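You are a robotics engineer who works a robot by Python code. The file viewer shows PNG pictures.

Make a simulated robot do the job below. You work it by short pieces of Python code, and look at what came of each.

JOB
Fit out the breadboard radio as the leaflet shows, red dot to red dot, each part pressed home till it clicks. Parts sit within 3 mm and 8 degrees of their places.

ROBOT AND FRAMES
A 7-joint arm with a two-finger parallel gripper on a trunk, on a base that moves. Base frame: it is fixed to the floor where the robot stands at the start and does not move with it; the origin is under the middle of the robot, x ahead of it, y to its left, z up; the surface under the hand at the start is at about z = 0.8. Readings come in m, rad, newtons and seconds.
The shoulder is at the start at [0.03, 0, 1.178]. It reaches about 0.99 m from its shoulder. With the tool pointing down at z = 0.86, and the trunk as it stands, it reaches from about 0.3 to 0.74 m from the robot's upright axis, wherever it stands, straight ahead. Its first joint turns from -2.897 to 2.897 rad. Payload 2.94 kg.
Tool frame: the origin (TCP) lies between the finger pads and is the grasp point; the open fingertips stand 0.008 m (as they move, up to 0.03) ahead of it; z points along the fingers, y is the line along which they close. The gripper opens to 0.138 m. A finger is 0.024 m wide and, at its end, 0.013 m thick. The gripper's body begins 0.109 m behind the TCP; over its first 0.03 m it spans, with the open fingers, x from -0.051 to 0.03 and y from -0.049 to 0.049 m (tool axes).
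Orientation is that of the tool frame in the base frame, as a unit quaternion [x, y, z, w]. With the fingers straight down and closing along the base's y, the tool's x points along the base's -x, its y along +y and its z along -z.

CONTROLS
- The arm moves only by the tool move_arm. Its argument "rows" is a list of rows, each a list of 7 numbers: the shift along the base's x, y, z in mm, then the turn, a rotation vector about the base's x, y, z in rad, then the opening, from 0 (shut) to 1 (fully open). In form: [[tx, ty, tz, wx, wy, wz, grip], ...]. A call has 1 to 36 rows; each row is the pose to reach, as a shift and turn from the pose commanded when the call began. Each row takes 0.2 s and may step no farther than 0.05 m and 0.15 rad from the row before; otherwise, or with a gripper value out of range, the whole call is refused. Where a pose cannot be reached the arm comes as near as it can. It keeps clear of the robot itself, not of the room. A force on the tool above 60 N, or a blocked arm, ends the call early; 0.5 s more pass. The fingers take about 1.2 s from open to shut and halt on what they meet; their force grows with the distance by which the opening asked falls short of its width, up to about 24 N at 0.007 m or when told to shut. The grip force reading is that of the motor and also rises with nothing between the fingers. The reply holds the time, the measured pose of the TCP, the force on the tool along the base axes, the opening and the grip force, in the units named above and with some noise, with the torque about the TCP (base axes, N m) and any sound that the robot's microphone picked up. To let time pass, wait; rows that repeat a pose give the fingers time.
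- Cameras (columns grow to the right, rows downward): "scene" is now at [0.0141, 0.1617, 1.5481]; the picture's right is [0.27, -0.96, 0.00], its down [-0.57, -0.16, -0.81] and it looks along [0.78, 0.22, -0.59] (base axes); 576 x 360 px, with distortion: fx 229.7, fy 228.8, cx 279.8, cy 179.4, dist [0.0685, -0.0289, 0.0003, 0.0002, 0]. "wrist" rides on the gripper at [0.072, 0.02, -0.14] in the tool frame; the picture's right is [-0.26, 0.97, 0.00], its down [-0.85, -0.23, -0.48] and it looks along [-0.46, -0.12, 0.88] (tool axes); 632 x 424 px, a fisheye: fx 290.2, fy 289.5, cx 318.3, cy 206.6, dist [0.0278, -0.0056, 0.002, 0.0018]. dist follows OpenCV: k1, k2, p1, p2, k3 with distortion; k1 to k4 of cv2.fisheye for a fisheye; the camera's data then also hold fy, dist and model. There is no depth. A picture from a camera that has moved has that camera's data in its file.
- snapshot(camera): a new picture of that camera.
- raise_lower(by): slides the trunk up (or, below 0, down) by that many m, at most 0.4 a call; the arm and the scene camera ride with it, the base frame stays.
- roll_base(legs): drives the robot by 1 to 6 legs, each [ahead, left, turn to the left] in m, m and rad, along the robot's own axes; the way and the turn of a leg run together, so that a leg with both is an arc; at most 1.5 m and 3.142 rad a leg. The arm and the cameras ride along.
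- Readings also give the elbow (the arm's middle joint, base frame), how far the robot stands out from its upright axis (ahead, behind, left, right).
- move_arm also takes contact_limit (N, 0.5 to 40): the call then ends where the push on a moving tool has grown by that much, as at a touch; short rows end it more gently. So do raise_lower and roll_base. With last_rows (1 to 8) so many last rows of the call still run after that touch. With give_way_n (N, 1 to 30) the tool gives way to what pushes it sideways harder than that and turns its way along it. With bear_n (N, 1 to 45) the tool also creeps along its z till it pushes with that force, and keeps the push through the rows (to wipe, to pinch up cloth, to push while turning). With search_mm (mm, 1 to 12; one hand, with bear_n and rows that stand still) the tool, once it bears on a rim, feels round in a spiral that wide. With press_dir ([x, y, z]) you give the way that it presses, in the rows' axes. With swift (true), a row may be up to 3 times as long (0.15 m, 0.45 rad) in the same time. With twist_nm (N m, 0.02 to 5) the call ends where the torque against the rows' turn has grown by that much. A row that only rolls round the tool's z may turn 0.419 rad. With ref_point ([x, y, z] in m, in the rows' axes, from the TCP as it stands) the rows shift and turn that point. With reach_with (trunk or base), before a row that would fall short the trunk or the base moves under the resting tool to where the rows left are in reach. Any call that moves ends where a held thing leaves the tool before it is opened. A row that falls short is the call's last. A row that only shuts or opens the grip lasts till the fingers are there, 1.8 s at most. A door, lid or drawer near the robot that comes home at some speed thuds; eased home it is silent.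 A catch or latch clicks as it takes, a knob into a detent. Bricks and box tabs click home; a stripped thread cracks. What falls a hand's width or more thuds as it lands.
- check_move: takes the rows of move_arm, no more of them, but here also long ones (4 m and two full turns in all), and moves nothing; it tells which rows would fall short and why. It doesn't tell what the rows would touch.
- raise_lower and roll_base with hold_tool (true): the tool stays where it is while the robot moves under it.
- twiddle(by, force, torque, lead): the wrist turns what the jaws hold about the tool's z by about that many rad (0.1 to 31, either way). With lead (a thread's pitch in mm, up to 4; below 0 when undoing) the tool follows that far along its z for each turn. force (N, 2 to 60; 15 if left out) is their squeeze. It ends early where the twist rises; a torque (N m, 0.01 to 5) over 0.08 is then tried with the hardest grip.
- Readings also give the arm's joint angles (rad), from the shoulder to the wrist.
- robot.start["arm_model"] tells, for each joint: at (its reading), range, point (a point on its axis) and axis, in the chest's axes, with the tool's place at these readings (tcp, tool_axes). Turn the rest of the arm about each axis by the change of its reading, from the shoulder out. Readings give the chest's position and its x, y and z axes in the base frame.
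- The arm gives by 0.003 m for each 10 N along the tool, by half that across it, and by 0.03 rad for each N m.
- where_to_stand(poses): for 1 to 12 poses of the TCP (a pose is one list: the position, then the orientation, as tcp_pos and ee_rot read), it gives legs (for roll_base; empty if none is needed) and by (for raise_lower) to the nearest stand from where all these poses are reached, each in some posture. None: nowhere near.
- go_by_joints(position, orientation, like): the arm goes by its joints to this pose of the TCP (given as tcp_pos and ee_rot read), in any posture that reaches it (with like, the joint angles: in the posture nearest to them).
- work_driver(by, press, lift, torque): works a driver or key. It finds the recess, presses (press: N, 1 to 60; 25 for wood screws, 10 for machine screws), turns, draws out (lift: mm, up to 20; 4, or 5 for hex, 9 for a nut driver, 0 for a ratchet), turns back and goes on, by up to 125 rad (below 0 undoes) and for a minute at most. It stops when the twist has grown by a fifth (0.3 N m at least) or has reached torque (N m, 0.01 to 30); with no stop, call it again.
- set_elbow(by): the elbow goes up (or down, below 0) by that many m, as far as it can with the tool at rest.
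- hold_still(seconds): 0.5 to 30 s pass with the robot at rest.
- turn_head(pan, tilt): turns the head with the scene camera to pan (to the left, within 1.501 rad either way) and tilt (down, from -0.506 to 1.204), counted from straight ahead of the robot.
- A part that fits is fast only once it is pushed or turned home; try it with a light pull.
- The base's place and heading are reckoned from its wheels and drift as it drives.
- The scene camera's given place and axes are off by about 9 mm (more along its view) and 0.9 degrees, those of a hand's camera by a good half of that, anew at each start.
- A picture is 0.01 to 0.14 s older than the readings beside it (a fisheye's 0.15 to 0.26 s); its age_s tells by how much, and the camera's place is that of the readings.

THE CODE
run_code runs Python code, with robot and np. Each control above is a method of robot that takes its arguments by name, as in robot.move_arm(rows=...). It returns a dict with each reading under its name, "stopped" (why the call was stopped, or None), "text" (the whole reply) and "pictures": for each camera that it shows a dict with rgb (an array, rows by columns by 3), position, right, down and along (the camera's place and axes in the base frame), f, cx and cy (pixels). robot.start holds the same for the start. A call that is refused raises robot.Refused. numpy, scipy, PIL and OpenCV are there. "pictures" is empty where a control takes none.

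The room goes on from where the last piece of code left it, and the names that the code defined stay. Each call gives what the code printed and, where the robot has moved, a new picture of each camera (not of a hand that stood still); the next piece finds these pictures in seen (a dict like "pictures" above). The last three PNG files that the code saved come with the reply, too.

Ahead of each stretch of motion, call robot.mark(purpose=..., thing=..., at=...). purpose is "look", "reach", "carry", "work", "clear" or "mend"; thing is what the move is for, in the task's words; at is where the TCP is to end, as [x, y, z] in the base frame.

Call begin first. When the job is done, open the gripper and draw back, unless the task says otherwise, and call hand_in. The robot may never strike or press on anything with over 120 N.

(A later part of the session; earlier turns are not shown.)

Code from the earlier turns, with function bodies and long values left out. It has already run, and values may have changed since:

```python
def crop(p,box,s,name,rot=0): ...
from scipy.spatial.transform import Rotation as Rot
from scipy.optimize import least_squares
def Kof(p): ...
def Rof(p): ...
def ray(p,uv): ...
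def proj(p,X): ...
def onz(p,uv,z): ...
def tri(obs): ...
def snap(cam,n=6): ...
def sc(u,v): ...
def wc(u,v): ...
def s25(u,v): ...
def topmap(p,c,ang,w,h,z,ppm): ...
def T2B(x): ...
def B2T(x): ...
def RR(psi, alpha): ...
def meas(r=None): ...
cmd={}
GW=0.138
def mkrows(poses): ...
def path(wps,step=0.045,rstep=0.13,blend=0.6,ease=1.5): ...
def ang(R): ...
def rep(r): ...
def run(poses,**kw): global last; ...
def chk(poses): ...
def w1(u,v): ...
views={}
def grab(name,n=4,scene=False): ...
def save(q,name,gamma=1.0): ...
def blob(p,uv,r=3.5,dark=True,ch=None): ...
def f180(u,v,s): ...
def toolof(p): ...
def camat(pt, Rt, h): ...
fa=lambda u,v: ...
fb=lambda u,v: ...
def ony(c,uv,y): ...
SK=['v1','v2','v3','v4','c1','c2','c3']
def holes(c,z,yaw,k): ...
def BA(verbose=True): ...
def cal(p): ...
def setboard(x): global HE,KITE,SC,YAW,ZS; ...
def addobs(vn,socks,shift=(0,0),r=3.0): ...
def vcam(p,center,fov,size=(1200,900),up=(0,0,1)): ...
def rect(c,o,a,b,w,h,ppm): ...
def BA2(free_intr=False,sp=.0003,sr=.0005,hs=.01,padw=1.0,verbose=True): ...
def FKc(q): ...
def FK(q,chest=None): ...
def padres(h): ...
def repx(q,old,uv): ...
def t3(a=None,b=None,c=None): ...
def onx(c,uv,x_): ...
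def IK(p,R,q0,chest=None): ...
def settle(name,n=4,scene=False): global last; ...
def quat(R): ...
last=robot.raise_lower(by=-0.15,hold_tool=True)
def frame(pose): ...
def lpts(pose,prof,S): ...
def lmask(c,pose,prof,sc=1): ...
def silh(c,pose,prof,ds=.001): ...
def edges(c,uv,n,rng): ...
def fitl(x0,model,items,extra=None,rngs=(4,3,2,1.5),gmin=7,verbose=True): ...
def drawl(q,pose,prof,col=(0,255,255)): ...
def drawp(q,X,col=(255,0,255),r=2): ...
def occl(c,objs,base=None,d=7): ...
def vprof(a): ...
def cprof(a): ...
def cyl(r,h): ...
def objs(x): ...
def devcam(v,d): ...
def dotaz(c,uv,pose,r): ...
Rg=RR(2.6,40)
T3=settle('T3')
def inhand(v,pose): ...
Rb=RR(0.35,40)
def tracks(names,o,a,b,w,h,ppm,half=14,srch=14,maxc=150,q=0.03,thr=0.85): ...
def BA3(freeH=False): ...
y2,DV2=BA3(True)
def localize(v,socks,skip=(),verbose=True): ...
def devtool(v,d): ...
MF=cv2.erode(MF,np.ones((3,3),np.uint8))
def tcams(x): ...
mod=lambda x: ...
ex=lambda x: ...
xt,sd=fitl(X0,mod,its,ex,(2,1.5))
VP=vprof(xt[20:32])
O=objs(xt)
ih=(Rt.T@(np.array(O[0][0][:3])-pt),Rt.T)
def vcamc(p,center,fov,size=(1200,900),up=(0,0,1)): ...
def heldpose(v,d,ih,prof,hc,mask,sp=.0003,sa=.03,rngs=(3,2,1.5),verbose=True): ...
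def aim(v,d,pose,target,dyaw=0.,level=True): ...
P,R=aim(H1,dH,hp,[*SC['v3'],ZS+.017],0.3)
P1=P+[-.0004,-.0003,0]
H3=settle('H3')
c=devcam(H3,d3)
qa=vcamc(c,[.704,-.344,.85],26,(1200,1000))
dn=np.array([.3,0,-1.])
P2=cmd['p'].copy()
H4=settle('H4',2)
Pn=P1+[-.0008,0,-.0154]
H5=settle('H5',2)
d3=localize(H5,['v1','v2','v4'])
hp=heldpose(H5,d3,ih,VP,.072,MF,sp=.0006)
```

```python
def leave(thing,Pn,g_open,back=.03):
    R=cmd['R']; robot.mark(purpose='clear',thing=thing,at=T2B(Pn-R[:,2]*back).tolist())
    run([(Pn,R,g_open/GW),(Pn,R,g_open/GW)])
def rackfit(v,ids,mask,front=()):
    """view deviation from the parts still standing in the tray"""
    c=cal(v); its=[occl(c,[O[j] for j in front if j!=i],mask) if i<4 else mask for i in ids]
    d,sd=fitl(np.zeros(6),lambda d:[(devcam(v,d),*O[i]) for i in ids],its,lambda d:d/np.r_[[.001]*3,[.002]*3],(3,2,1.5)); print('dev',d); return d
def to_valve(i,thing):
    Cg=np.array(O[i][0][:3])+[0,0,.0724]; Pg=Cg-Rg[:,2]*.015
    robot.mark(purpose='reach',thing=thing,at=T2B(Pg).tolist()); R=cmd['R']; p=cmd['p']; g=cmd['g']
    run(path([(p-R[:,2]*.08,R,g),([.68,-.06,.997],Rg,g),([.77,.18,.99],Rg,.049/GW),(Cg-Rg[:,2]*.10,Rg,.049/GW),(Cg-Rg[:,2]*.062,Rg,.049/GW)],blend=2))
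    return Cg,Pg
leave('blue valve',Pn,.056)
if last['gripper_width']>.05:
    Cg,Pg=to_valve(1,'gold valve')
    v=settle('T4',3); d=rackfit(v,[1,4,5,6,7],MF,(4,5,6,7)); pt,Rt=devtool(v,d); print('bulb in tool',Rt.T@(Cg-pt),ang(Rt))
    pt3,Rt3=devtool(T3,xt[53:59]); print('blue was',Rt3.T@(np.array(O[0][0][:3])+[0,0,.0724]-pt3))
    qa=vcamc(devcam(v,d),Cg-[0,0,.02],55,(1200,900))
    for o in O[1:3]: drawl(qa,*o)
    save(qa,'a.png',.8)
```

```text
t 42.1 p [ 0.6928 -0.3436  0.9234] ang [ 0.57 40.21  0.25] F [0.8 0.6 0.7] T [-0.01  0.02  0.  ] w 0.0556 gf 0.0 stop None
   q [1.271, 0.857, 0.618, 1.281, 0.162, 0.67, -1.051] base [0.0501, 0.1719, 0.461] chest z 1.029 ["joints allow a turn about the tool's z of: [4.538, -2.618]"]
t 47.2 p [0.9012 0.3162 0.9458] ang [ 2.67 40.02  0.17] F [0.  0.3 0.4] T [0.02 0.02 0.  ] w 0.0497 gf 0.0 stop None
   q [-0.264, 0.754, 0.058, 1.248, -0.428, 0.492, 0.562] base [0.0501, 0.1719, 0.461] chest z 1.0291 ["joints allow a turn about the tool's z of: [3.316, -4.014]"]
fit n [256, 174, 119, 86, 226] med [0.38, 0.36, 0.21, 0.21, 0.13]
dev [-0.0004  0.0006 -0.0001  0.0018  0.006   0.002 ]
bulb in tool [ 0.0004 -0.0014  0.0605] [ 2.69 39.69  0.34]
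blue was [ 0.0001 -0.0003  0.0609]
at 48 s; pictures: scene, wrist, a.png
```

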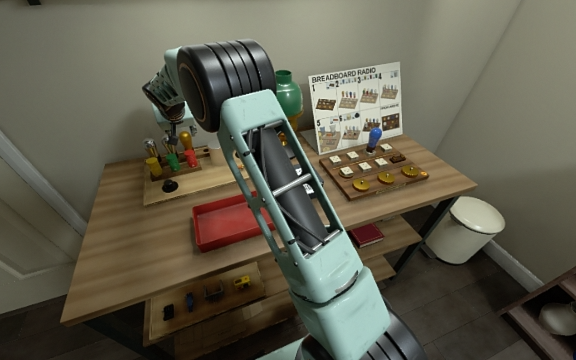

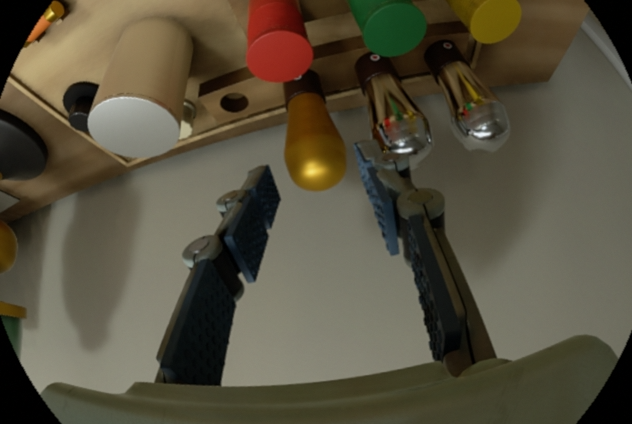

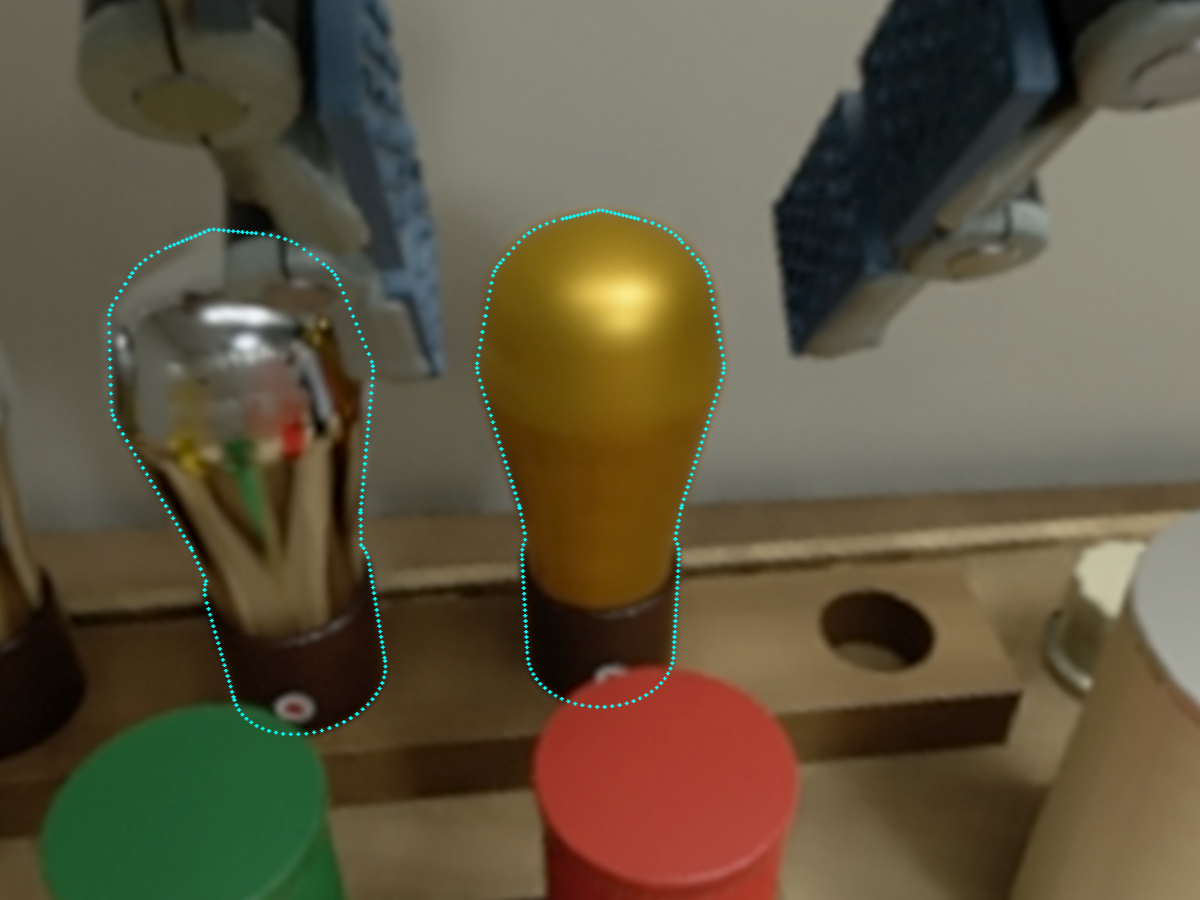

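```python
def grasp(v,d,C,zc,g_open,step=.018,yc=-.0005):
    """go in so that point C comes to (0,yc,zc) in the tool frame, then shut"""
    pt,Rt=devtool(v,d); P=cmd['p']+(C-Rt@[0,yc,zc])-pt; R=cmd['R']
    run(path([(P,R,g_open/GW)],step=step)); 
    if np.linalg.norm(last['contact_force'])>3.5: raise RuntimeError('touch on the way in')
    run([(P,R,0.0)]); return P
def carry_valve(thing,sock):
    p=cmd['p']; R=cmd['R']; S=np.array([*SC[sock],ZS])+[-.0104,.0007,.0841]
    robot.mark(purpose='carry',thing=thing,at=T2B(S).tolist())
    wp=[(p+[-.002,0,.11],R,0),([.72,.13,1.025],R,0)]
    if sock=='v1': wp+=[(S+[0,.02,.085],Rb,0)]
    elif sock=='v2': wp+=[([.635,-.15,1.0],Rb,0),([.635,-.268,.975],Rb,0),(S+[0,0,.04],Rb,0)]
    else: wp=[(p+[-.002,0,.11],R,0),([.72,.13,1.04],R,0),([.69,-.14,1.06],Rb,0),(S+[0,0,.14],Rb,0)]
    run(path(wp+[(S+[0,0,.020],Rb,0)],blend=1.2,ease=2))
def look_held(name,sock,socks,ih,prof,hc,mask,dot0,rdot,show=True,n=3):
    v=settle(name,n); d=localize(v,socks); hp=heldpose(v,d,ih,prof,hc,mask,sp=.0002); c=devcam(v,d)
    du=blob(v,dot0,3.0,ch=(0,1,0))[0]; az=dotaz(c,du,hp,rdot); print('err',hp[:3]-[*SC[sock],ZS],'dot',du,az,last['text'].split('mean force')[-1][:28])
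    if show:
        q=vcamc(c,[*SC[sock],ZS+.05],45,(1000,1100)); drawl(q,hp,prof); drawp(q,holes(SC[sock],ZS,YAW,KITE)); save(q,'a.png',0.8)
    return v,d,hp,az
Pg=grasp(v,d,Cg,.0145,.049)
G=settle('G2',3); dG=rackfit(G,[1,4,5,6,7],MF,(4,5,6,7)); pt,Rt=devtool(G,dG); ih_blue=ih; ih=(Rt.T@(np.array(O[1][0][:3])-pt),Rt.T); print(ih[0],ih_blue[0])
if .040<last['gripper_width']<.044:
    carry_valve('gold valve','v1')
    v,d,hp,az=look_held('H6','v1',['v2','v4','c1','c2'],ih,VP,.072,MF,(293,80),.0156)
```

```text
t 49.0 p [0.9285 0.3169 0.9093] ang [ 2.5  39.96  0.11] F [ 0.5 -0.7  0.1] T [-0.01 -0.03 -0.02] w 0.0497 gf 0.0 stop None
   q [-0.253, 0.878, 0.061, 1.124, -0.422, 0.489, 0.545] base [0.0501, 0.1719, 0.461] chest z 1.0291 ["joints allow a turn about the tool's z of: [3.316, -3.84]"]
t 50.0 p [0.9286 0.3169 0.9093] ang [ 2.5  39.96  0.11] F [-0.2 -0.4  0.2] T [ 0.01 -0.02  0.  ] w 0.0424 gf 24.0 stop None
   q [-0.253, 0.878, 0.061, 1.124, -0.422, 0.489, 0.545] base [0.0501, 0.1719, 0.461] chest z 1.0291 ['mean force: [-0.21, -0.26, 0.11]', "joints allow a turn about the tool's z of: [3.316, -3.84]"]
fit n [166, 137, 84, 56, 188] med [0.38, 0.26, 0.25, 0.12, 0.15]
dev [-0.001  -0.0001 -0.0016  0.0022  0.0053 -0.0011]
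[ 0.0456 -0.0009  0.0705] [ 0.0464 -0.0012  0.0688]
t 54.8 p [ 0.6931 -0.1923  0.942 ] ang [ 0.14 40.06 -0.18] F [ 1.1 -1.  -0.9] T [-0.    0.02 -0.01] w 0.0424 gf 24.2 stop None
   q [1.079, 0.497, 0.464, 1.768, 0.559, 0.433, -1.176] base [0.0501, 0.1719, 0.461] chest z 1.0286 ["joints allow a turn about the tool's z of: [4.538, -3.142]"]
loc n 8 dev [-0.0016 -0.0014 -0.0016 -0.0001  0.0001 -0.0002] rms 0.051 sd [0.0003 0.0001 0.0003]
fit n [219] med [0.25]
held [ 0.7035 -0.1916  0.858  -0.0027  0.0057] vs grip [-0.0002  0.0002  0.0004  0.0014 -0.0021]
err [0.0007 0.0007 0.0204] dot [292.842   81.2964] (2.9, 0.0079) : [-0.06, -0.27, -0.47]
torq
at 55 s; pictures: scene, wrist, a.png
```

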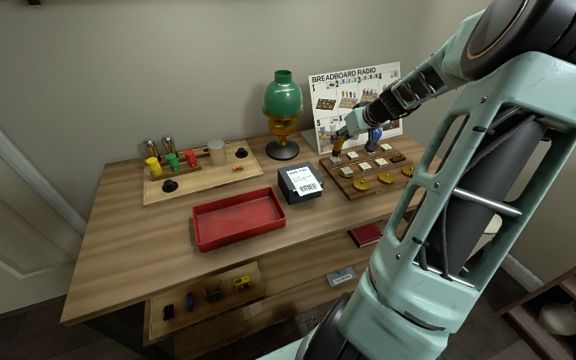

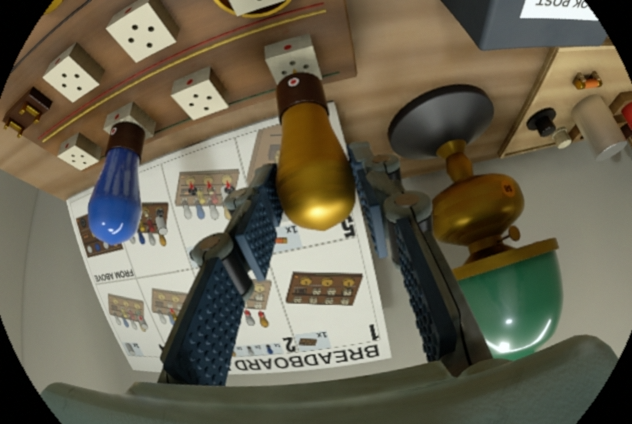

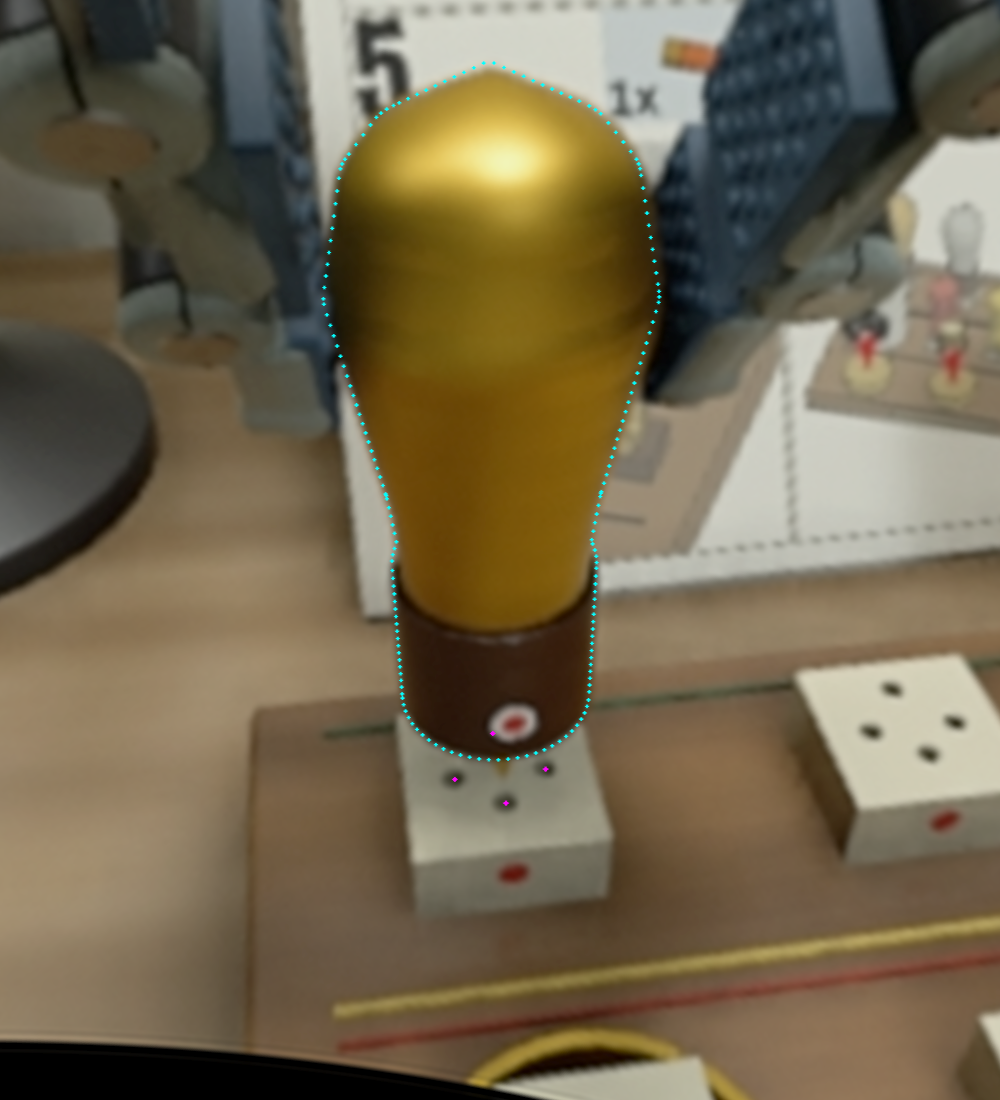

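```python
def heard(r): return [l for l in r['text'].split('\n') if l.startswith('heard')]
def mforce(r): return B2T(r['mean force']) if 'mean force' in r else B2T(r['contact_force'])
def insert(thing,v,d,hp,seat,dyaw,depth=.014,over=.0045,pull=.002,level=True):
    global last
    Ps,R=aim(v,d,hp,seat,dyaw,level); robot.mark(purpose='work',thing=thing,at=T2B(Ps).tolist())
    h=cmd['p'][2]-Ps[2]; z0=min(h-.002,depth+.003)
    run([(Ps+[0,0,z],R,0) for z in np.linspace(z0,.003,int(np.ceil((z0-.003)/.003))+1)],contact_limit=3.5)
    if last['stopped'] or mforce(last)[2]>3: return Ps,False
    hd=heard(last)
    run([(Ps+[0,0,z],R,0) for z in np.linspace(.001,-over,4)]); hd+=heard(last)
    if not hd:
        last=robot.hold_still(seconds=.5); rep(last); hd+=heard(last)
    if not hd: return Ps,False
    run([(Ps+[0,0,z],R,0) for z in (-.001,pull)])
    last=robot.hold_still(seconds=.5); rep(last)
    return Ps,mforce(last)[2]<-2
def seated(name,sock,socks,ih,prof,hc,mask,dot0,rdot):
    v=grab(name,2); d=localize(v,socks); hp=heldpose(v,d,ih,prof,hc,mask,sp=.0002); print('seat err',hp[:3]-[*SC[sock],ZS],dotaz(devcam(v,d),blob(v,dot0,3.0,ch=(0,1,0))[0],hp,rdot))
Ps,ok=insert('gold valve',v,d,hp,[*SC['v1'],ZS+.0005],-2.0); print(ok)
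seated('H7','v1',['v2','v4','c2','c3'],ih,VP,.072,MF,(293,81),.0156)
```

```text
t 56.8 p [ 0.6919 -0.1919  0.9246] ang [-1.44 40.05  0.27] F [-0.7  0.9 -0.8] T [ 0.02  0.02 -0.06] w 0.0424 gf 24.1 stop None
   q [1.082, 0.52, 0.471, 1.792, 0.574, 0.38, -1.182] base [0.0501, 0.1719, 0.461] chest z 1.0286 ["joints allow a turn about the tool's z of: [4.538, -3.142]"]
t 57.8 p [ 0.6906 -0.1914  0.9218] ang [-1.57 40.37  0.24] F [-2.8  2.5  8.1] T [ 0.01 -0.06 -0.08] w 0.0424 gf 24.1 stop None
   q [1.096, 0.527, 0.485, 1.801, 0.583, 0.365, -1.199] base [0.0501, 0.1719, 0.463] chest z 1.0274 ["joints allow a turn about the tool's z of: [4.538, -3.142]", 'heard: snap']
t 58.4 p [ 0.6907 -0.1914  0.9219] ang [-1.49 39.88  0.2 ] F [-3.7  4.5 -3.2] T [-0.14  0.01 -0.05] w 0.0424 gf 24.2 stop None
   q [1.086, 0.522, 0.475, 1.798, 0.574, 0.374, -1.185] base [0.0501, 0.1719, 0.461] chest z 1.0291 ["joints allow a turn about the tool's z of: [4.538, -3.142]"]
t 58.9 p [ 0.6907 -0.1914  0.9219] ang [-1.63 39.86  0.13] F [-3.7  2.8 -3. ] T [-0.1   0.02 -0.09] w 0.0424 gf 24.1 stop None
   q [1.082, 0.522, 0.471, 1.798, 0.572, 0.375, -1.183] base [0.0501, 0.1719, 0.461] chest z 1.0293 ['mean force: [-4.36, 1.31, -3.21]']
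True
loc n 12 dev [ 0.0004 -0.0015  0.0007 -0.0001  0.0002  0.0002] rms 0.036 sd [0.0001 0.0001 0.0001]
fit n [219] med [0.25]
held [ 0.7019 -0.1919  0.8388  0.0042 -0.    ] vs grip [-0.0004  0.0002  0.0003  0.0034 -0.0022]
seat err [-0.0008  0.0003  0.0012] (1.4, 0.0079)
at 59 s; pictures: scene, wrist
```

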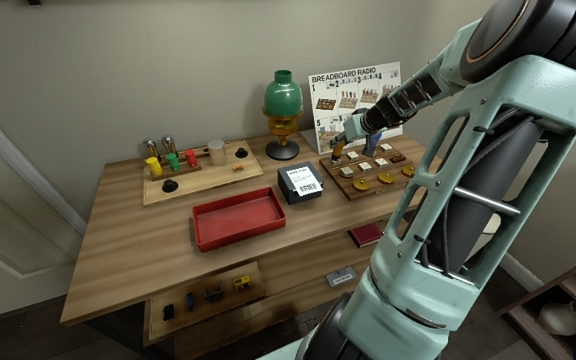

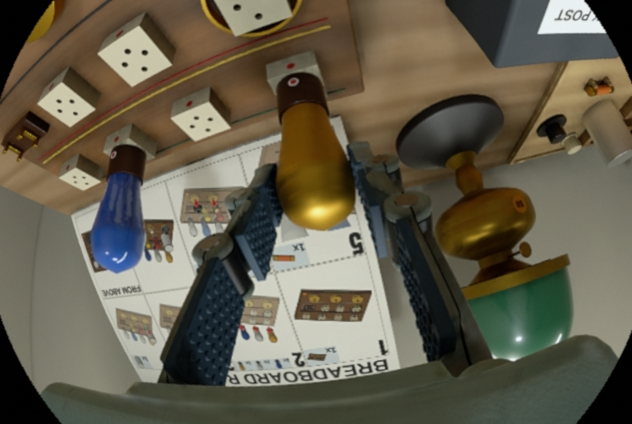

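```python
def carry_valve(thing,sock):
    p=cmd['p']; R=cmd['R']; S=np.array([*SC[sock],ZS])+[-.0115,.0005,.0841]
    robot.mark(purpose='carry',thing=thing,at=T2B(S).tolist())
    ps=path([(p+[-.003,0,.11],R,0),([.72,.13,1.04],R,0),([.695,-.13,1.06],Rb,0),(S+[0,0,.138],Rb,0),(S+[0,0,.020],Rb,0)],blend=1.2,ease=2)
    t=robot.check_move(rows=mkrows(ps))['text']
    if 'every row' not in t: raise RuntimeError(t)
    run(ps)
leave('gold valve',Ps+[-.001,.0003,.0005],.056)
Cg,Pg=to_valve(2,'silver valve')
v=settle('T5',3); d=rackfit(v,[2,4,5,6,7],MF,(4,5,6,7)); pt,Rt=devtool(v,d); print('bulb in tool',Rt.T@(Cg-pt),ang(Rt))
qa=vcamc(devcam(v,d),Cg-[0,0,.02],55,(1200,900))
for o in O[2:4]: drawl(qa,*o)
save(qa,'a.png',.8)
```

```text
t 59.4 p [ 0.692  -0.1935  0.9238] ang [-1.57 39.83 -0.01] F [-0.1 -0.2 -0.3] T [0.04 0.01 0.01] w 0.0558 gf 0.1 stop None
   q [1.079, 0.522, 0.468, 1.792, 0.569, 0.379, -1.18] base [0.0502, 0.1718, 0.461] chest z 1.0294 ["joints allow a turn about the tool's z of: [4.538, -3.142]"]
t 63.5 p [0.8968 0.3763 0.9436] ang [ 2.46 39.94  0.01] F [-0.6 -0.1 -0.6] T [-0.02 -0.04  0.02] w 0.0496 gf 0.0 stop None
   q [-0.464, 0.815, -0.133, 1.145, -0.267, 0.545, 0.55] base [0.0501, 0.1718, 0.461] chest z 1.0293 ["joints allow a turn about the tool's z of: [3.142, -4.014]"]
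fit n [204, 213, 177, 120, 207] med [0.49, 0.25, 0.38, 0.36, 0.14]
dev [-0.0006  0.0008 -0.0005  0.0008  0.0059  0.0003]
bulb in tool [-0.0009 -0.0006  0.06  ] [ 2.6  39.65  0.18]
at 64 s; pictures: scene, wrist, a.png
```

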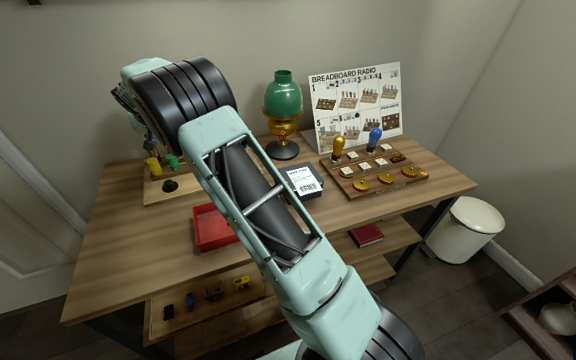

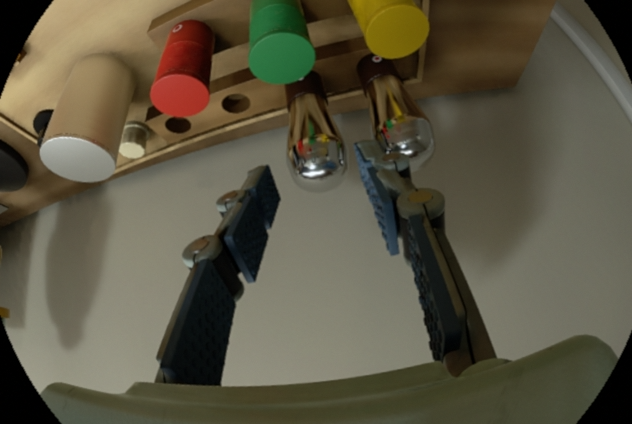

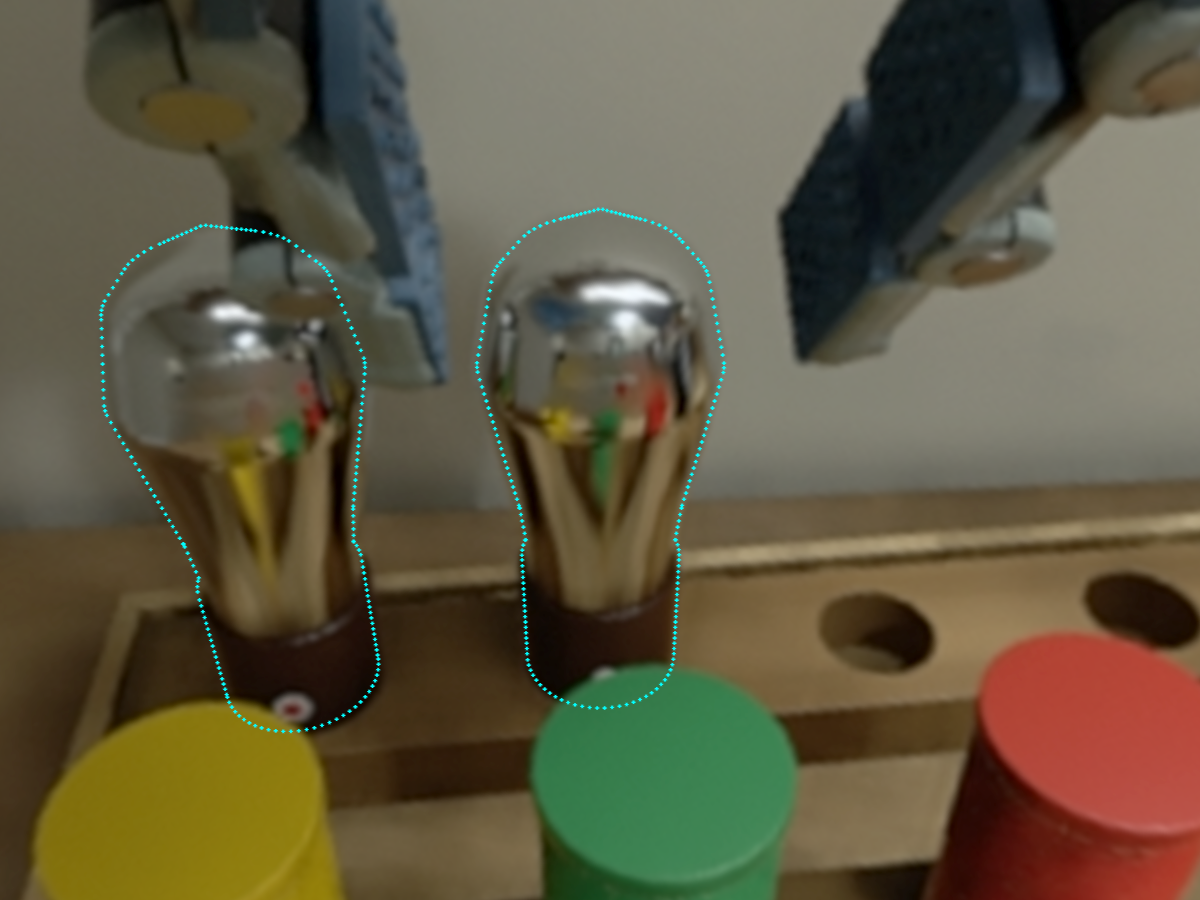

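```python
O[3]=([.9344,.4383,O[3][0][2],0,0],VP)
Pg=grasp(v,d,Cg,.0145,.049)
G=settle('G3',3); dG=rackfit(G,[2,4,5,6,7],MF,(4,5,6,7)); pt,Rt=devtool(G,dG); ih=(Rt.T@(np.array(O[2][0][:3])-pt),Rt.T); print(ih[0],ih_blue[0])
if .040<last['gripper_width']<.044:
    carry_valve('silver valve','v4')
    v,d,hp,az=look_held('H8','v4',['v2','v4','c1','c2','c3'],ih,VP,.072,MF,(293,80),.0156)
```

```text
t 65.2 p [0.9277 0.3779 0.9088] ang [ 2.45 40.04 -0.02] F [-0.4 -0.6  0.4] T [-0.02  0.02 -0.02] w 0.0496 gf 0.2 stop None
   q [-0.433, 0.941, -0.117, 1.005, -0.255, 0.552, 0.531] base [0.0501, 0.1719, 0.461] chest z 1.0293 ["joints allow a turn about the tool's z of: [2.967, -3.84]"]
t 66.2 p [0.9279 0.3778 0.9088] ang [ 2.45 40.04 -0.02] F [ 0.8 -0.9  0.6] T [ 0.02 -0.01 -0.01] w 0.0425 gf 23.8 stop None
   q [-0.433, 0.941, -0.117, 1.005, -0.255, 0.55, 0.531] base [0.0501, 0.1719, 0.461] chest z 1.0293 ['mean force: [-0.03, -0.12, 0.28]', "joints allow a turn about the tool's z of: [2.967, -3.84]"]
fit n [151, 179, 128, 78, 137] med [0.62, 0.24, 0.36, 0.3, 0.13]
dev [-0.0015  0.0011 -0.0007  0.0019  0.0045  0.0008]
[ 0.0464 -0.0012  0.0708] [ 0.0464 -0.0012  0.0688]
t 72.6 p [ 0.6935 -0.4197  0.9421] ang [ 0.03 40.18 -0.17] F [-0.4  1.2  0. ] T [-0.01 -0.02  0.02] w 0.0425 gf 23.9 stop None
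   q [0.967, 0.96, -0.038, 0.871, 0.726, 1.005, -1.288] base [0.0501, 0.1719, 0.461] chest z 1.0293 ["joints allow a turn about the tool's z of: [4.363, -1.92]"]
loc n 4 dev [ 0.0006 -0.0002  0.0005  0.     -0.      0.0001] rms 0.023 sd [0.0007 0.0007 0.0008]
fit n [207] med [0.31]
held [ 0.7046 -0.421   0.8579  0.0038 -0.0019] vs grip [-0.0004  0.0005  0.0002  0.0074 -0.0067]
err [ 0.0002 -0.0008  0.0203] dot [292.8194  79.6127] (1.6, 0.0079) : [-0.07, 0.16, -0.42]
torqu
at 73 s; pictures: scene, wrist, a.png
```

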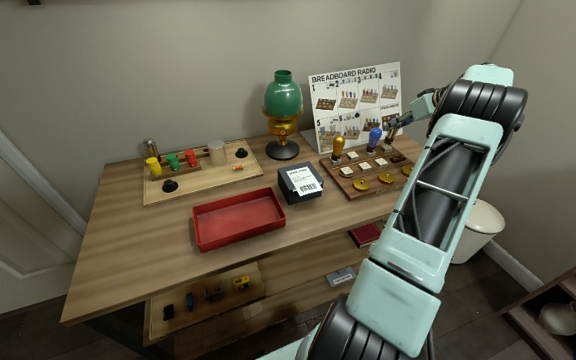

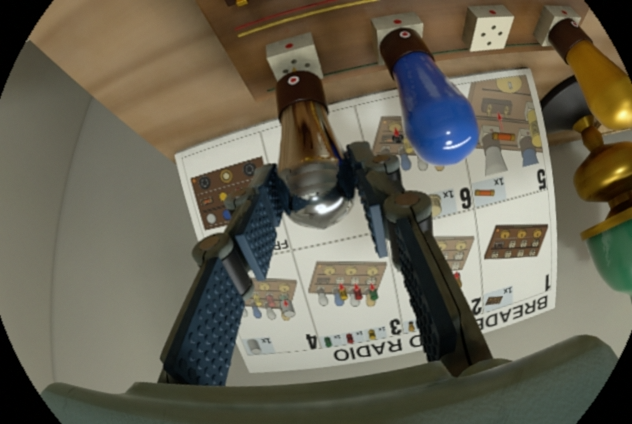

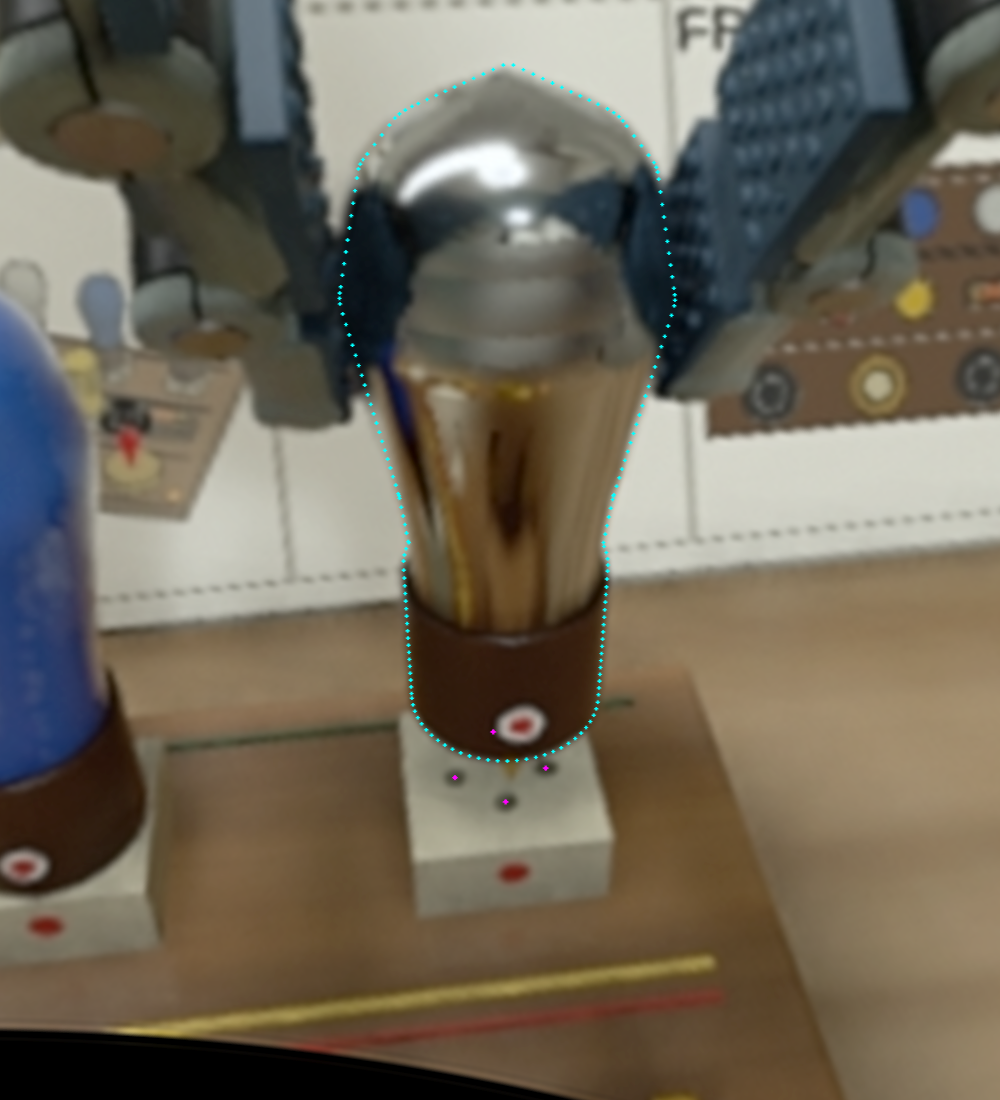

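```python
RED=(1,-.75,-.25)
Rbd=Rot.from_euler('z',YAW).as_matrix()
def sdot(s_,off): return np.array([*SC[s_],ZS])+Rbd@off
DOFF=np.array([-.017,0,-.005]); dob=[]
for vn,ss in (('H1',['v1','v2','v3','v4']),('B2',SK),('L1',['v1','v2','v3','v4'])):
    c=devcam(views[vn],DV2[vn])
    for s_ in ss: dob.append((c,s_,blob(c,proj(c,sdot(s_,DOFF)),4.5,False,RED)[0]))
s=least_squares(lambda o:np.concatenate([proj(c,sdot(s_,o))-u for c,s_,u in dob]),DOFF,x_scale=1e-3); DOFF=s.x; print(DOFF,np.std(s.fun))
def localize(v,socks,skip=(),verbose=True,dots=SK):
    d=np.zeros(6)
    for it in range(2):
        c=devcam(v,d); P=[];U=[];W=[]
        for s_ in socks:
            Hs=holes(SC[s_],ZS,YAW,KITE)
            for i,u in enumerate(proj(c,Hs)):
                if (s_,i) in skip or not(4<u[1]<418 and 4<u[0]<626): continue
                try: b=blob(c,u,3.0)
                except Exception: continue
                if b[1]<-15 and np.linalg.norm(b[0]-u)<(5,1.2)[it] and .6<abs(b[2])<2.5: P.append(Hs[i]);U.append(b[0]);W.append(.1)
        nh=len(P)
        for s_ in dots:
            u=proj(c,sdot(s_,DOFF))
            if not(5<u[1]<418 and 5<u[0]<626): continue
            try: b=blob(c,u,4.5,False,RED)
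            except Exception: continue
            if 25<b[1]<200 and np.linalg.norm(b[0]-u)<(5,1.2)[it] and .8<abs(b[2])<3.5: P.append(sdot(s_,DOFF));U.append(b[0]);W.append(.25)
        P=np.array(P);U=np.array(U);W=np.array(W)[:,None]
        s=least_squares(lambda d:np.r_[((proj(devcam(v,d),P)-U)/W).ravel(),d/np.r_[[.002]*3,[.002]*3]],d,x_scale=1e-3,loss='soft_l1'); d=s.x
    if verbose: print('loc n',nh,len(P)-nh,'dev',s.x,'rms',round(np.sqrt(np.mean(s.fun[:-6]**2)),2),'sd',np.sqrt(np.diag(np.linalg.inv(s.jac.T@s.jac)))[:3])
    return s.x
d=localize(v,['v2','v4']); hp=heldpose(v,d,ih,VP,.072,MF,sp=.0002); print(hp[:3]-[*SC['v4'],ZS])
VB=np.array([-.0007,.0002,.0011])
assert np.abs(hp[:2]-SC['v4']).max()<.002
Ps,ok=insert('silver valve',v,d,hp,np.array([*SC['v4'],ZS])+VB,-0.6); print(ok)
seated('H9','v4',['v2'],ih,VP,.072,MF,(293,80),.0156)
```

```text
[-0.0169  0.0001 -0.0058] 0.2539495172805487
loc n 6 4 dev [ 0.0006 -0.0002  0.0004  0.0001  0.0003 -0.0003] rms 0.91 sd [0.0003 0.0002 0.0002]
fit n [206] med [0.31]
held [ 0.7046 -0.421   0.8578  0.0042 -0.002 ] vs grip [-0.0004  0.0005  0.0002  0.0075 -0.0066]
[ 0.0001 -0.0007  0.0202]
t 74.6 p [ 0.6923 -0.4188  0.9252] ang [-0.3  40.06 -0.02] F [0.5 0.6 0.4] T [ 0.02  0.   -0.03] w 0.0425 gf 23.6 stop None
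   q [0.969, 0.962, -0.03, 0.916, 0.737, 0.962, -1.312] base [0.0501, 0.1719, 0.461] chest z 1.0293 ["joints allow a turn about the tool's z of: [4.363, -2.094]"]
t 75.6 p [ 0.6914 -0.42    0.9227] ang [-0.41 40.42 -0.06] F [-0.6 -0.1  5.9] T [0.11 0.02 0.  ] w 0.0425 gf 23.9 stop None
   q [0.972, 0.965, -0.026, 0.918, 0.74, 0.956, -1.319] base [0.0501, 0.1719, 0.461] chest z 1.0294 ["joints allow a turn about the tool's z of: [4.363, -2.269]", 'heard: snap']
t 76.2 p [ 0.6915 -0.42    0.9228] ang [-0.3  40.06 -0.02] F [-0.7 -2.  -2.2] T [-0.02 -0.01  0.01] w 0.0425 gf 23.9 stop None
   q [0.972, 0.962, -0.026, 0.922, 0.737, 0.956, -1.316] base [0.0502, 0.1718, 0.461] chest z 1.0291 ["joints allow a turn about the tool's z of: [4.363, -2.094]"]
t 76.7 p [ 0.6915 -0.42    0.9228] ang [-0.29 39.96  0.  ] F [-1.1 -1.5 -4.8] T [-0.02 -0.04 -0.01] w 0.0425 gf 23.9 stop None
   q [0.97, 0.962, -0.028, 0.92, 0.735, 0.958, -1.314] base [0.0501, 0.1718, 0.461] chest z 1.0293 ['mean force: [0.49, -1.6, -3.45]']
True
loc n 4 4 dev [ 0.0005  0.0006 -0.0002  0.0007  0.      0.0002] rms 0.6 sd [0.0003 0.0002 0.0003]
fit n [202] med [0.24]
held [ 0.7039 -0.42    0.8383 -0.0008 -0.0046] vs grip [-0.0002  0.0007  0.0002  0.0017 -0.0094]
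seat err [-0.0005  0.0003  0.0007] (1.2, 0.0081)
at 77 s; pictures: scene, wrist
```

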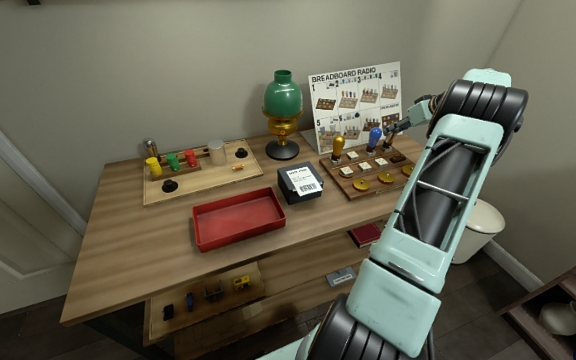

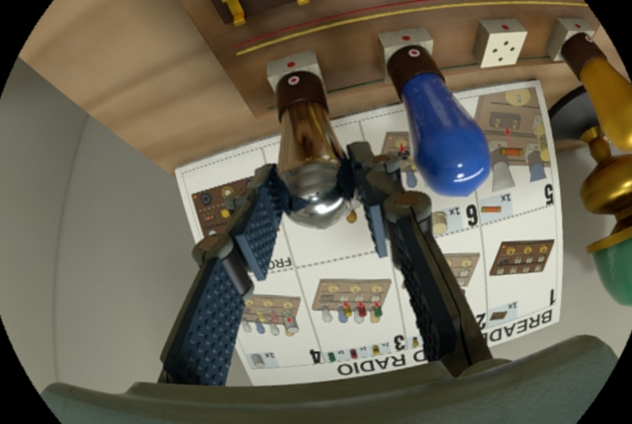

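```python
leave('silver valve',Ps,.056)
Cg,Pg=to_valve(3,'silver valve')
v=settle('T6',3); d=rackfit(v,[3,4,5,6,7],MF,(4,5,6,7)); pt,Rt=devtool(v,d); b=Rt.T@(Cg-pt); print('bulb in tool',b,ang(Rt))
qa=vcamc(devcam(v,d),Cg-[0,0,.02],55,(1000,800)); drawl(qa,*O[3]); save(qa,'b.png',.8)
assert np.abs(b-[0,0,.061]).max()<.003
Pg=grasp(v,d,Cg,.0145,.049)
G=settle('G4',3); dG=rackfit(G,[3,4,5,6,7],MF,(4,5,6,7)); pt,Rt=devtool(G,dG); ih=(Rt.T@(np.array(O[3][0][:3])-pt),Rt.T); print(ih[0],ih_blue[0])
if .040<last['gripper_width']<.044:
    carry_valve('silver valve','v2')
    v,d,hp,az=look_held('H10','v2',['v2','c2','c3'],ih,VP,.072,MF,(293,80),.0156)
```

```text
t 78.0 p [ 0.6914 -0.4194  0.9235] ang [-0.35 40.5  -0.23] F [ 0.1 -0.7  0.9] T [ 0.02 -0.02 -0.03] w 0.0557 gf 0.0 stop None
   q [0.976, 0.956, -0.021, 0.937, 0.744, 0.944, -1.33] base [0.0501, 0.1719, 0.461] chest z 1.0293 ["joints allow a turn about the tool's z of: [4.363, -2.269]"]
t 83.8 p [0.8962 0.4376 0.9453] ang [ 2.77 40.01  0.13] F [0.5 0.6 0.6] T [ 0.02 -0.03 -0.01] w 0.0485 gf 0.0 stop None
   q [-0.642, 0.913, -0.349, 0.993, -0.04, 0.628, 0.499] base [0.0501, 0.1719, 0.461] chest z 1.0293 ["joints allow a turn about the tool's z of: [2.967, -3.84]"]
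fit n [232, 214, 196, 166, 208] med [0.39, 0.3, 0.32, 0.16, 0.13]
dev [-0.0005  0.0003 -0.0017 -0.001   0.0059 -0.0031]
bulb in tool [ 0.0004 -0.0013  0.0603] [ 2.59 39.62  0.11]
t 85.5 p [0.9249 0.4368 0.9093] ang [ 2.53 39.9  -0.14] F [ 0.3  0.2 -0.2] T [-0.04  0.01  0.02] w 0.0485 gf 0.0 stop None
   q [-0.588, 1.045, -0.326, 0.836, -0.024, 0.646, 0.489] base [0.0501, 0.1719, 0.461] chest z 1.0293 ["joints allow a turn about the tool's z of: [2.793, -3.84]"]
t 86.4 p [0.9244 0.4368 0.9097] ang [ 2.56 39.93 -0.03] F [ 0.1 -0.6  0.1] T [0.04 0.01 0.02] w 0.0424 gf 24.0 stop None
   q [-0.588, 1.044, -0.326, 0.836, -0.026, 0.646, 0.487] base [0.0501, 0.1719, 0.461] chest z 1.0293 ['mean force: [-0.2, 0.07, -0.22]', "joints allow a turn about the tool's z of: [2.793, -3.84]"]
fit n [160, 151, 167, 132, 105] med [0.37, 0.29, 0.26, 0.32, 0.24]
dev [-0.0001  0.0001 -0.0008  0.0006  0.0062 -0.0022]
[ 0.0459 -0.0001  0.0711] [ 0.0464 -0.0012  0.0688]
t 92.2 p [ 0.6927 -0.2683  0.9417] ang [ 0.28 40.08 -0.12] F [ 0.4  0.3 -0.8] T [-0.02 -0.04  0.  ] w 0.0424 gf 24.1 stop None
   q [0.641, 0.602, -0.267, 1.55, 1.038, 0.768, -1.525] base [0.0501, 0.1719, 0.461] chest z 1.0289 ["joints allow a turn about the tool's z of: [4.538, -2.793]"]
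loc n 1 4 dev [-0.0003 -0.0002  0.0008 -0.0003 -0.      0.0001] rms 0.23 sd [0.0003 0.0002 0.0002]
fit n [177] med [0.3]
held [ 0.704  -0.2677  0.8581  0.0003 -0.003 ] vs grip [-0.0008  0.0002  0.0002  0.0107 -0.0057]
err [0.0006 0.0005 0.0205] dot [294.2808  79.7853] (1.9, 0.0081) : [-0.06, -0.14, -0.53]
torq
at 93 s; pictures: scene, wrist, b.png, a.png
```

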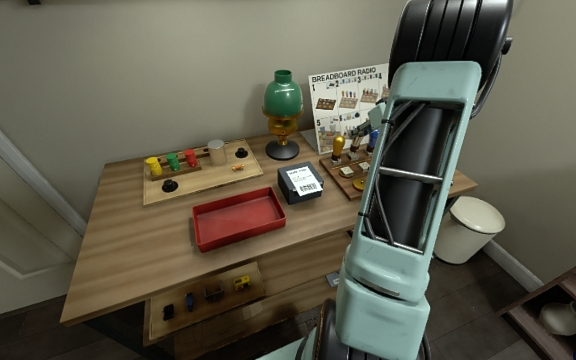

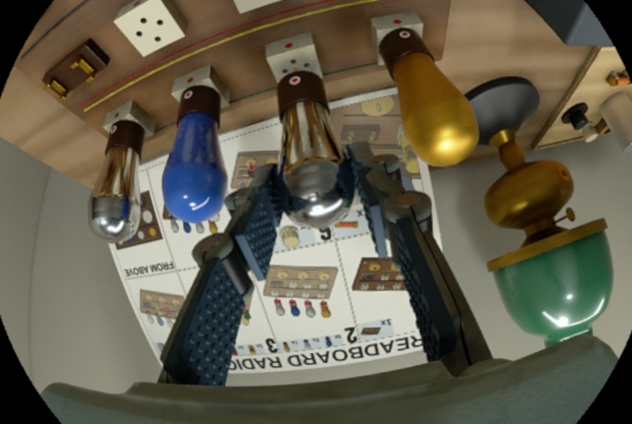

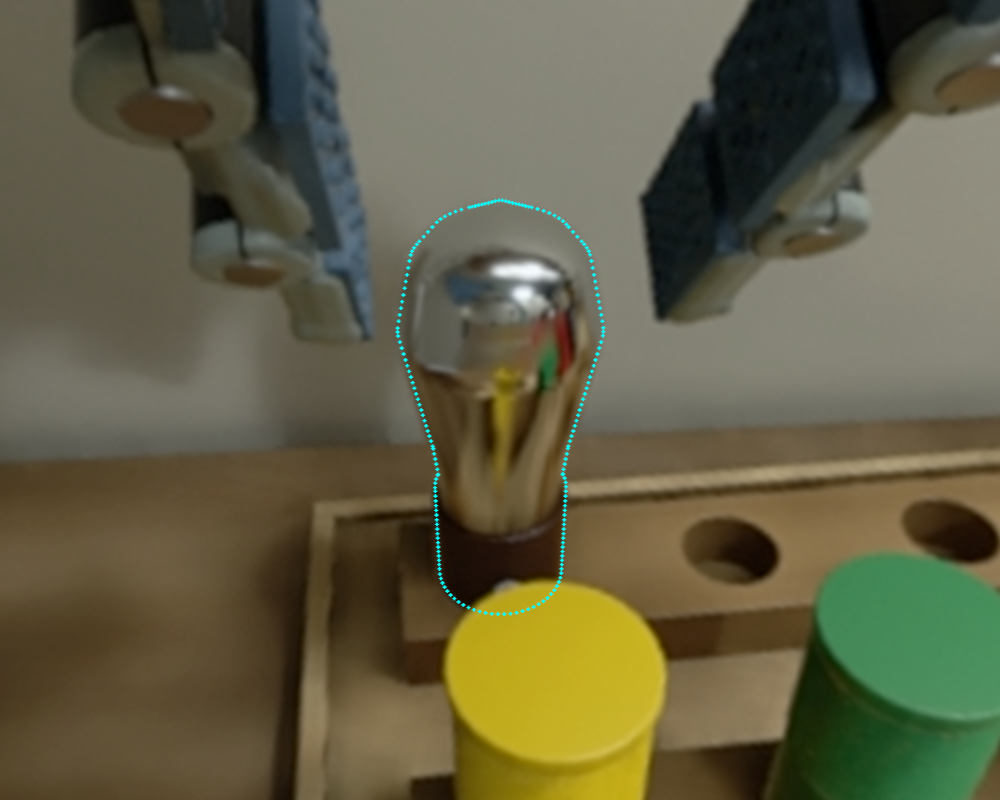

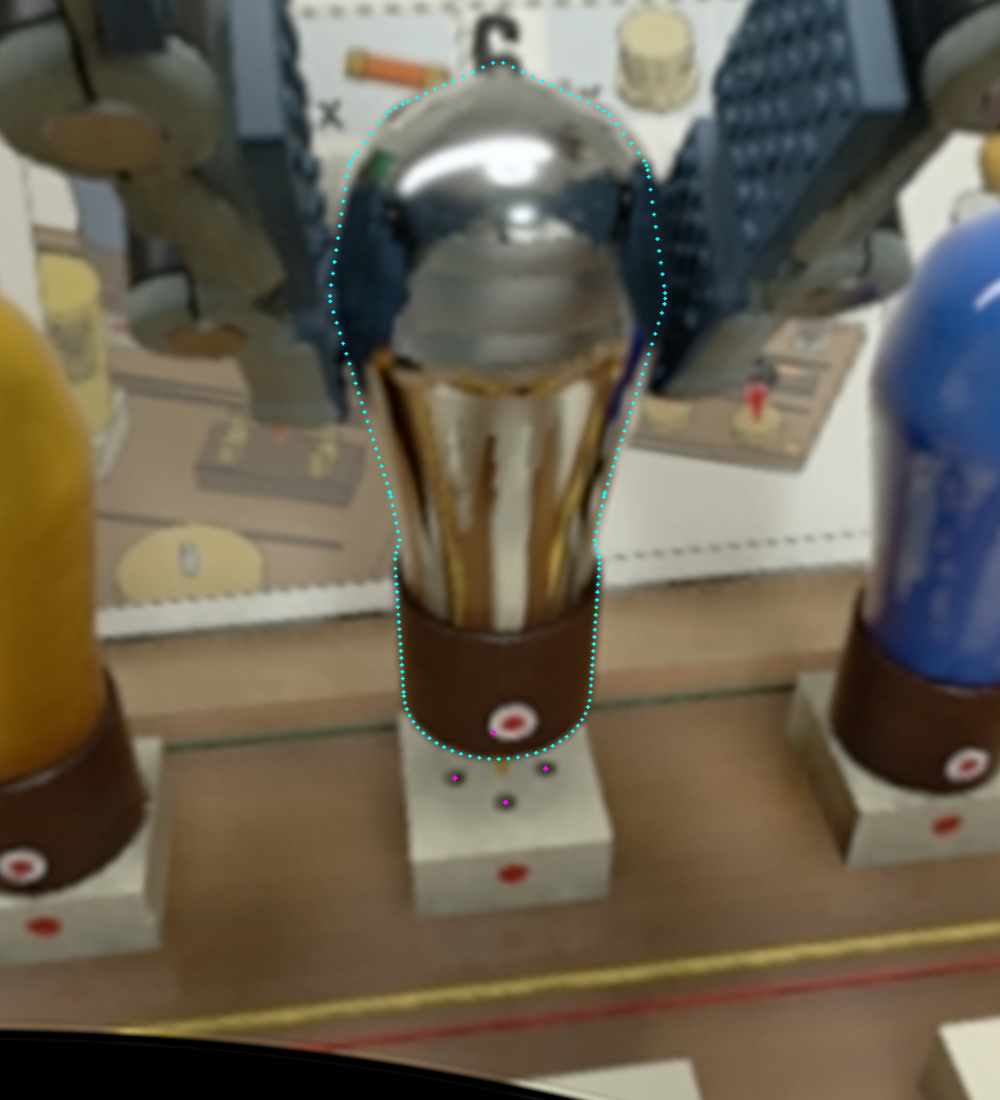

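```python
def blob(p,uv,r=3.5,dark=True,ch=None):
    g=p['fl'].mean(2) if ch is None else p['fl']@np.array(ch,float)
    u,v=uv
    for it in range(2):
        ys,xs=np.mgrid[int(round(v))-6:int(round(v))+7,int(round(u))-6:int(round(u))+7]
        m=(np.hypot(xs-u,ys-v)<=r)&(ys>=0)&(ys<g.shape[0])&(xs>=0)&(xs<g.shape[1]); xs=xs[m];ys=ys[m];z=g[ys,xs]
        i=np.argmin(z) if dark else np.argmax(z)
        f=lambda a:np.r_[a[2]+a[3]*np.exp(-((xs-a[0])**2+(ys-a[1])**2)/(2*a[4]**2))-z,(a[4]-1.5)*20]
        s=least_squares(f,[xs[i],ys[i],np.median(z),z[i]-np.median(z),1.2]); u,v=s.x[:2]
    return np.array([u,v]),s.x[3],s.x[4]
c=devcam(v,d)
for u in proj(c,holes(SC['c3'],ZS,YAW,KITE)): b=blob(c,u,3); print(b[0]-u,b[1:])
d=localize(v,['v2','c3']); hp=heldpose(v,d,ih,VP,.072,MF,sp=.0002); print(hp[:3]-[*SC['v2'],ZS])
assert np.abs(hp[:2]-SC['v2']).max()<.002
Ps,ok=insert('silver valve',v,d,hp,np.array([*SC['v2'],ZS])+VB,-0.8); print(ok)
seated('H11','v2',['c3'],ih,VP,.072,MF,(294,80),.0156)
```

```text
[-0.169 -0.12 ] (np.float64(-269.2000444763294), np.float64(2.4437502480753657))
[-0.2162 -0.1607] (np.float64(-285.03595020740636), np.float64(2.6426980002074183))
[-0.1495 -0.1616] (np.float64(-255.79088444854116), np.float64(2.4118789046547793))
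[-0.2122 -0.1489] (np.float64(-285.2439407297692), np.float64(2.722790584692102))
loc n 5 4 dev [-0.0001 -0.      0.0007 -0.0011  0.0011  0.0006] rms 0.91 sd [0.0002 0.0002 0.0001]
fit n [177] med [0.3]
held [ 0.7041 -0.2676  0.8579  0.0016 -0.0021] vs grip [-0.0008  0.0002  0.0002  0.0107 -0.0057]
[0.0007 0.0006 0.0204]
t 94.2 p [ 0.6921 -0.267   0.9269] ang [-0.42 40.18 -0.01] F [-0.4 -0.5  0. ] T [0.   0.01 0.01] w 0.0424 gf 24.2 stop None
   q [0.649, 0.613, -0.251, 1.578, 1.068, 0.731, -1.559] base [0.0501, 0.1719, 0.461] chest z 1.0289 ["joints allow a turn about the tool's z of: [4.538, -2.967]"]
t 95.1 p [ 0.6924 -0.2666  0.9223] ang [-0.49 40.38 -0.27] F [0.5 1.3 7. ] T [-0.05 -0.01 -0.02] w 0.0424 gf 23.6 stop None
   q [0.654, 0.618, -0.243, 1.585, 1.08, 0.719, -1.578] base [0.0501, 0.1719, 0.463] chest z 1.029 ["joints allow a turn about the tool's z of: [4.712, -2.967]", 'heard: snap']
t 95.7 p [ 0.6925 -0.2667  0.9224] ang [-0.39 40.12 -0.26] F [ 1.1  2.2 -3. ] T [-0.21 -0.06 -0.01] w 0.0424 gf 24.1 stop None
   q [0.651, 0.616, -0.246, 1.583, 1.072, 0.721, -1.567] base [0.0501, 0.1719, 0.461] chest z 1.0287 ["joints allow a turn about the tool's z of: [4.538, -2.967]"]
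t 96.2 p [ 0.6925 -0.2667  0.9224] ang [-0.42 39.99 -0.34] F [-0.1  3.  -4.1] T [-0.2  -0.   -0.08] w 0.0424 gf 23.7 stop None
   q [0.651, 0.616, -0.246, 1.581, 1.07, 0.723, -1.566] base [0.0501, 0.1719, 0.461] chest z 1.0288 ['mean force: [-0.97, 2.67, -3.32]']
True
loc n 3 5 dev [-0.0007  0.0001 -0.0006 -0.0013  0.0016 -0.0002] rms 0.54 sd [0.0002 0.0002 0.0002]
fit n [209] med [0.41]
held [ 0.7028 -0.268   0.8385  0.002  -0.002 ] vs grip [-0.0007  0.      0.0003  0.0083 -0.0092]
seat err [-0.0006  0.0002  0.0009] (1.0, 0.0079)
at 96 s; pictures: scene, wrist
```

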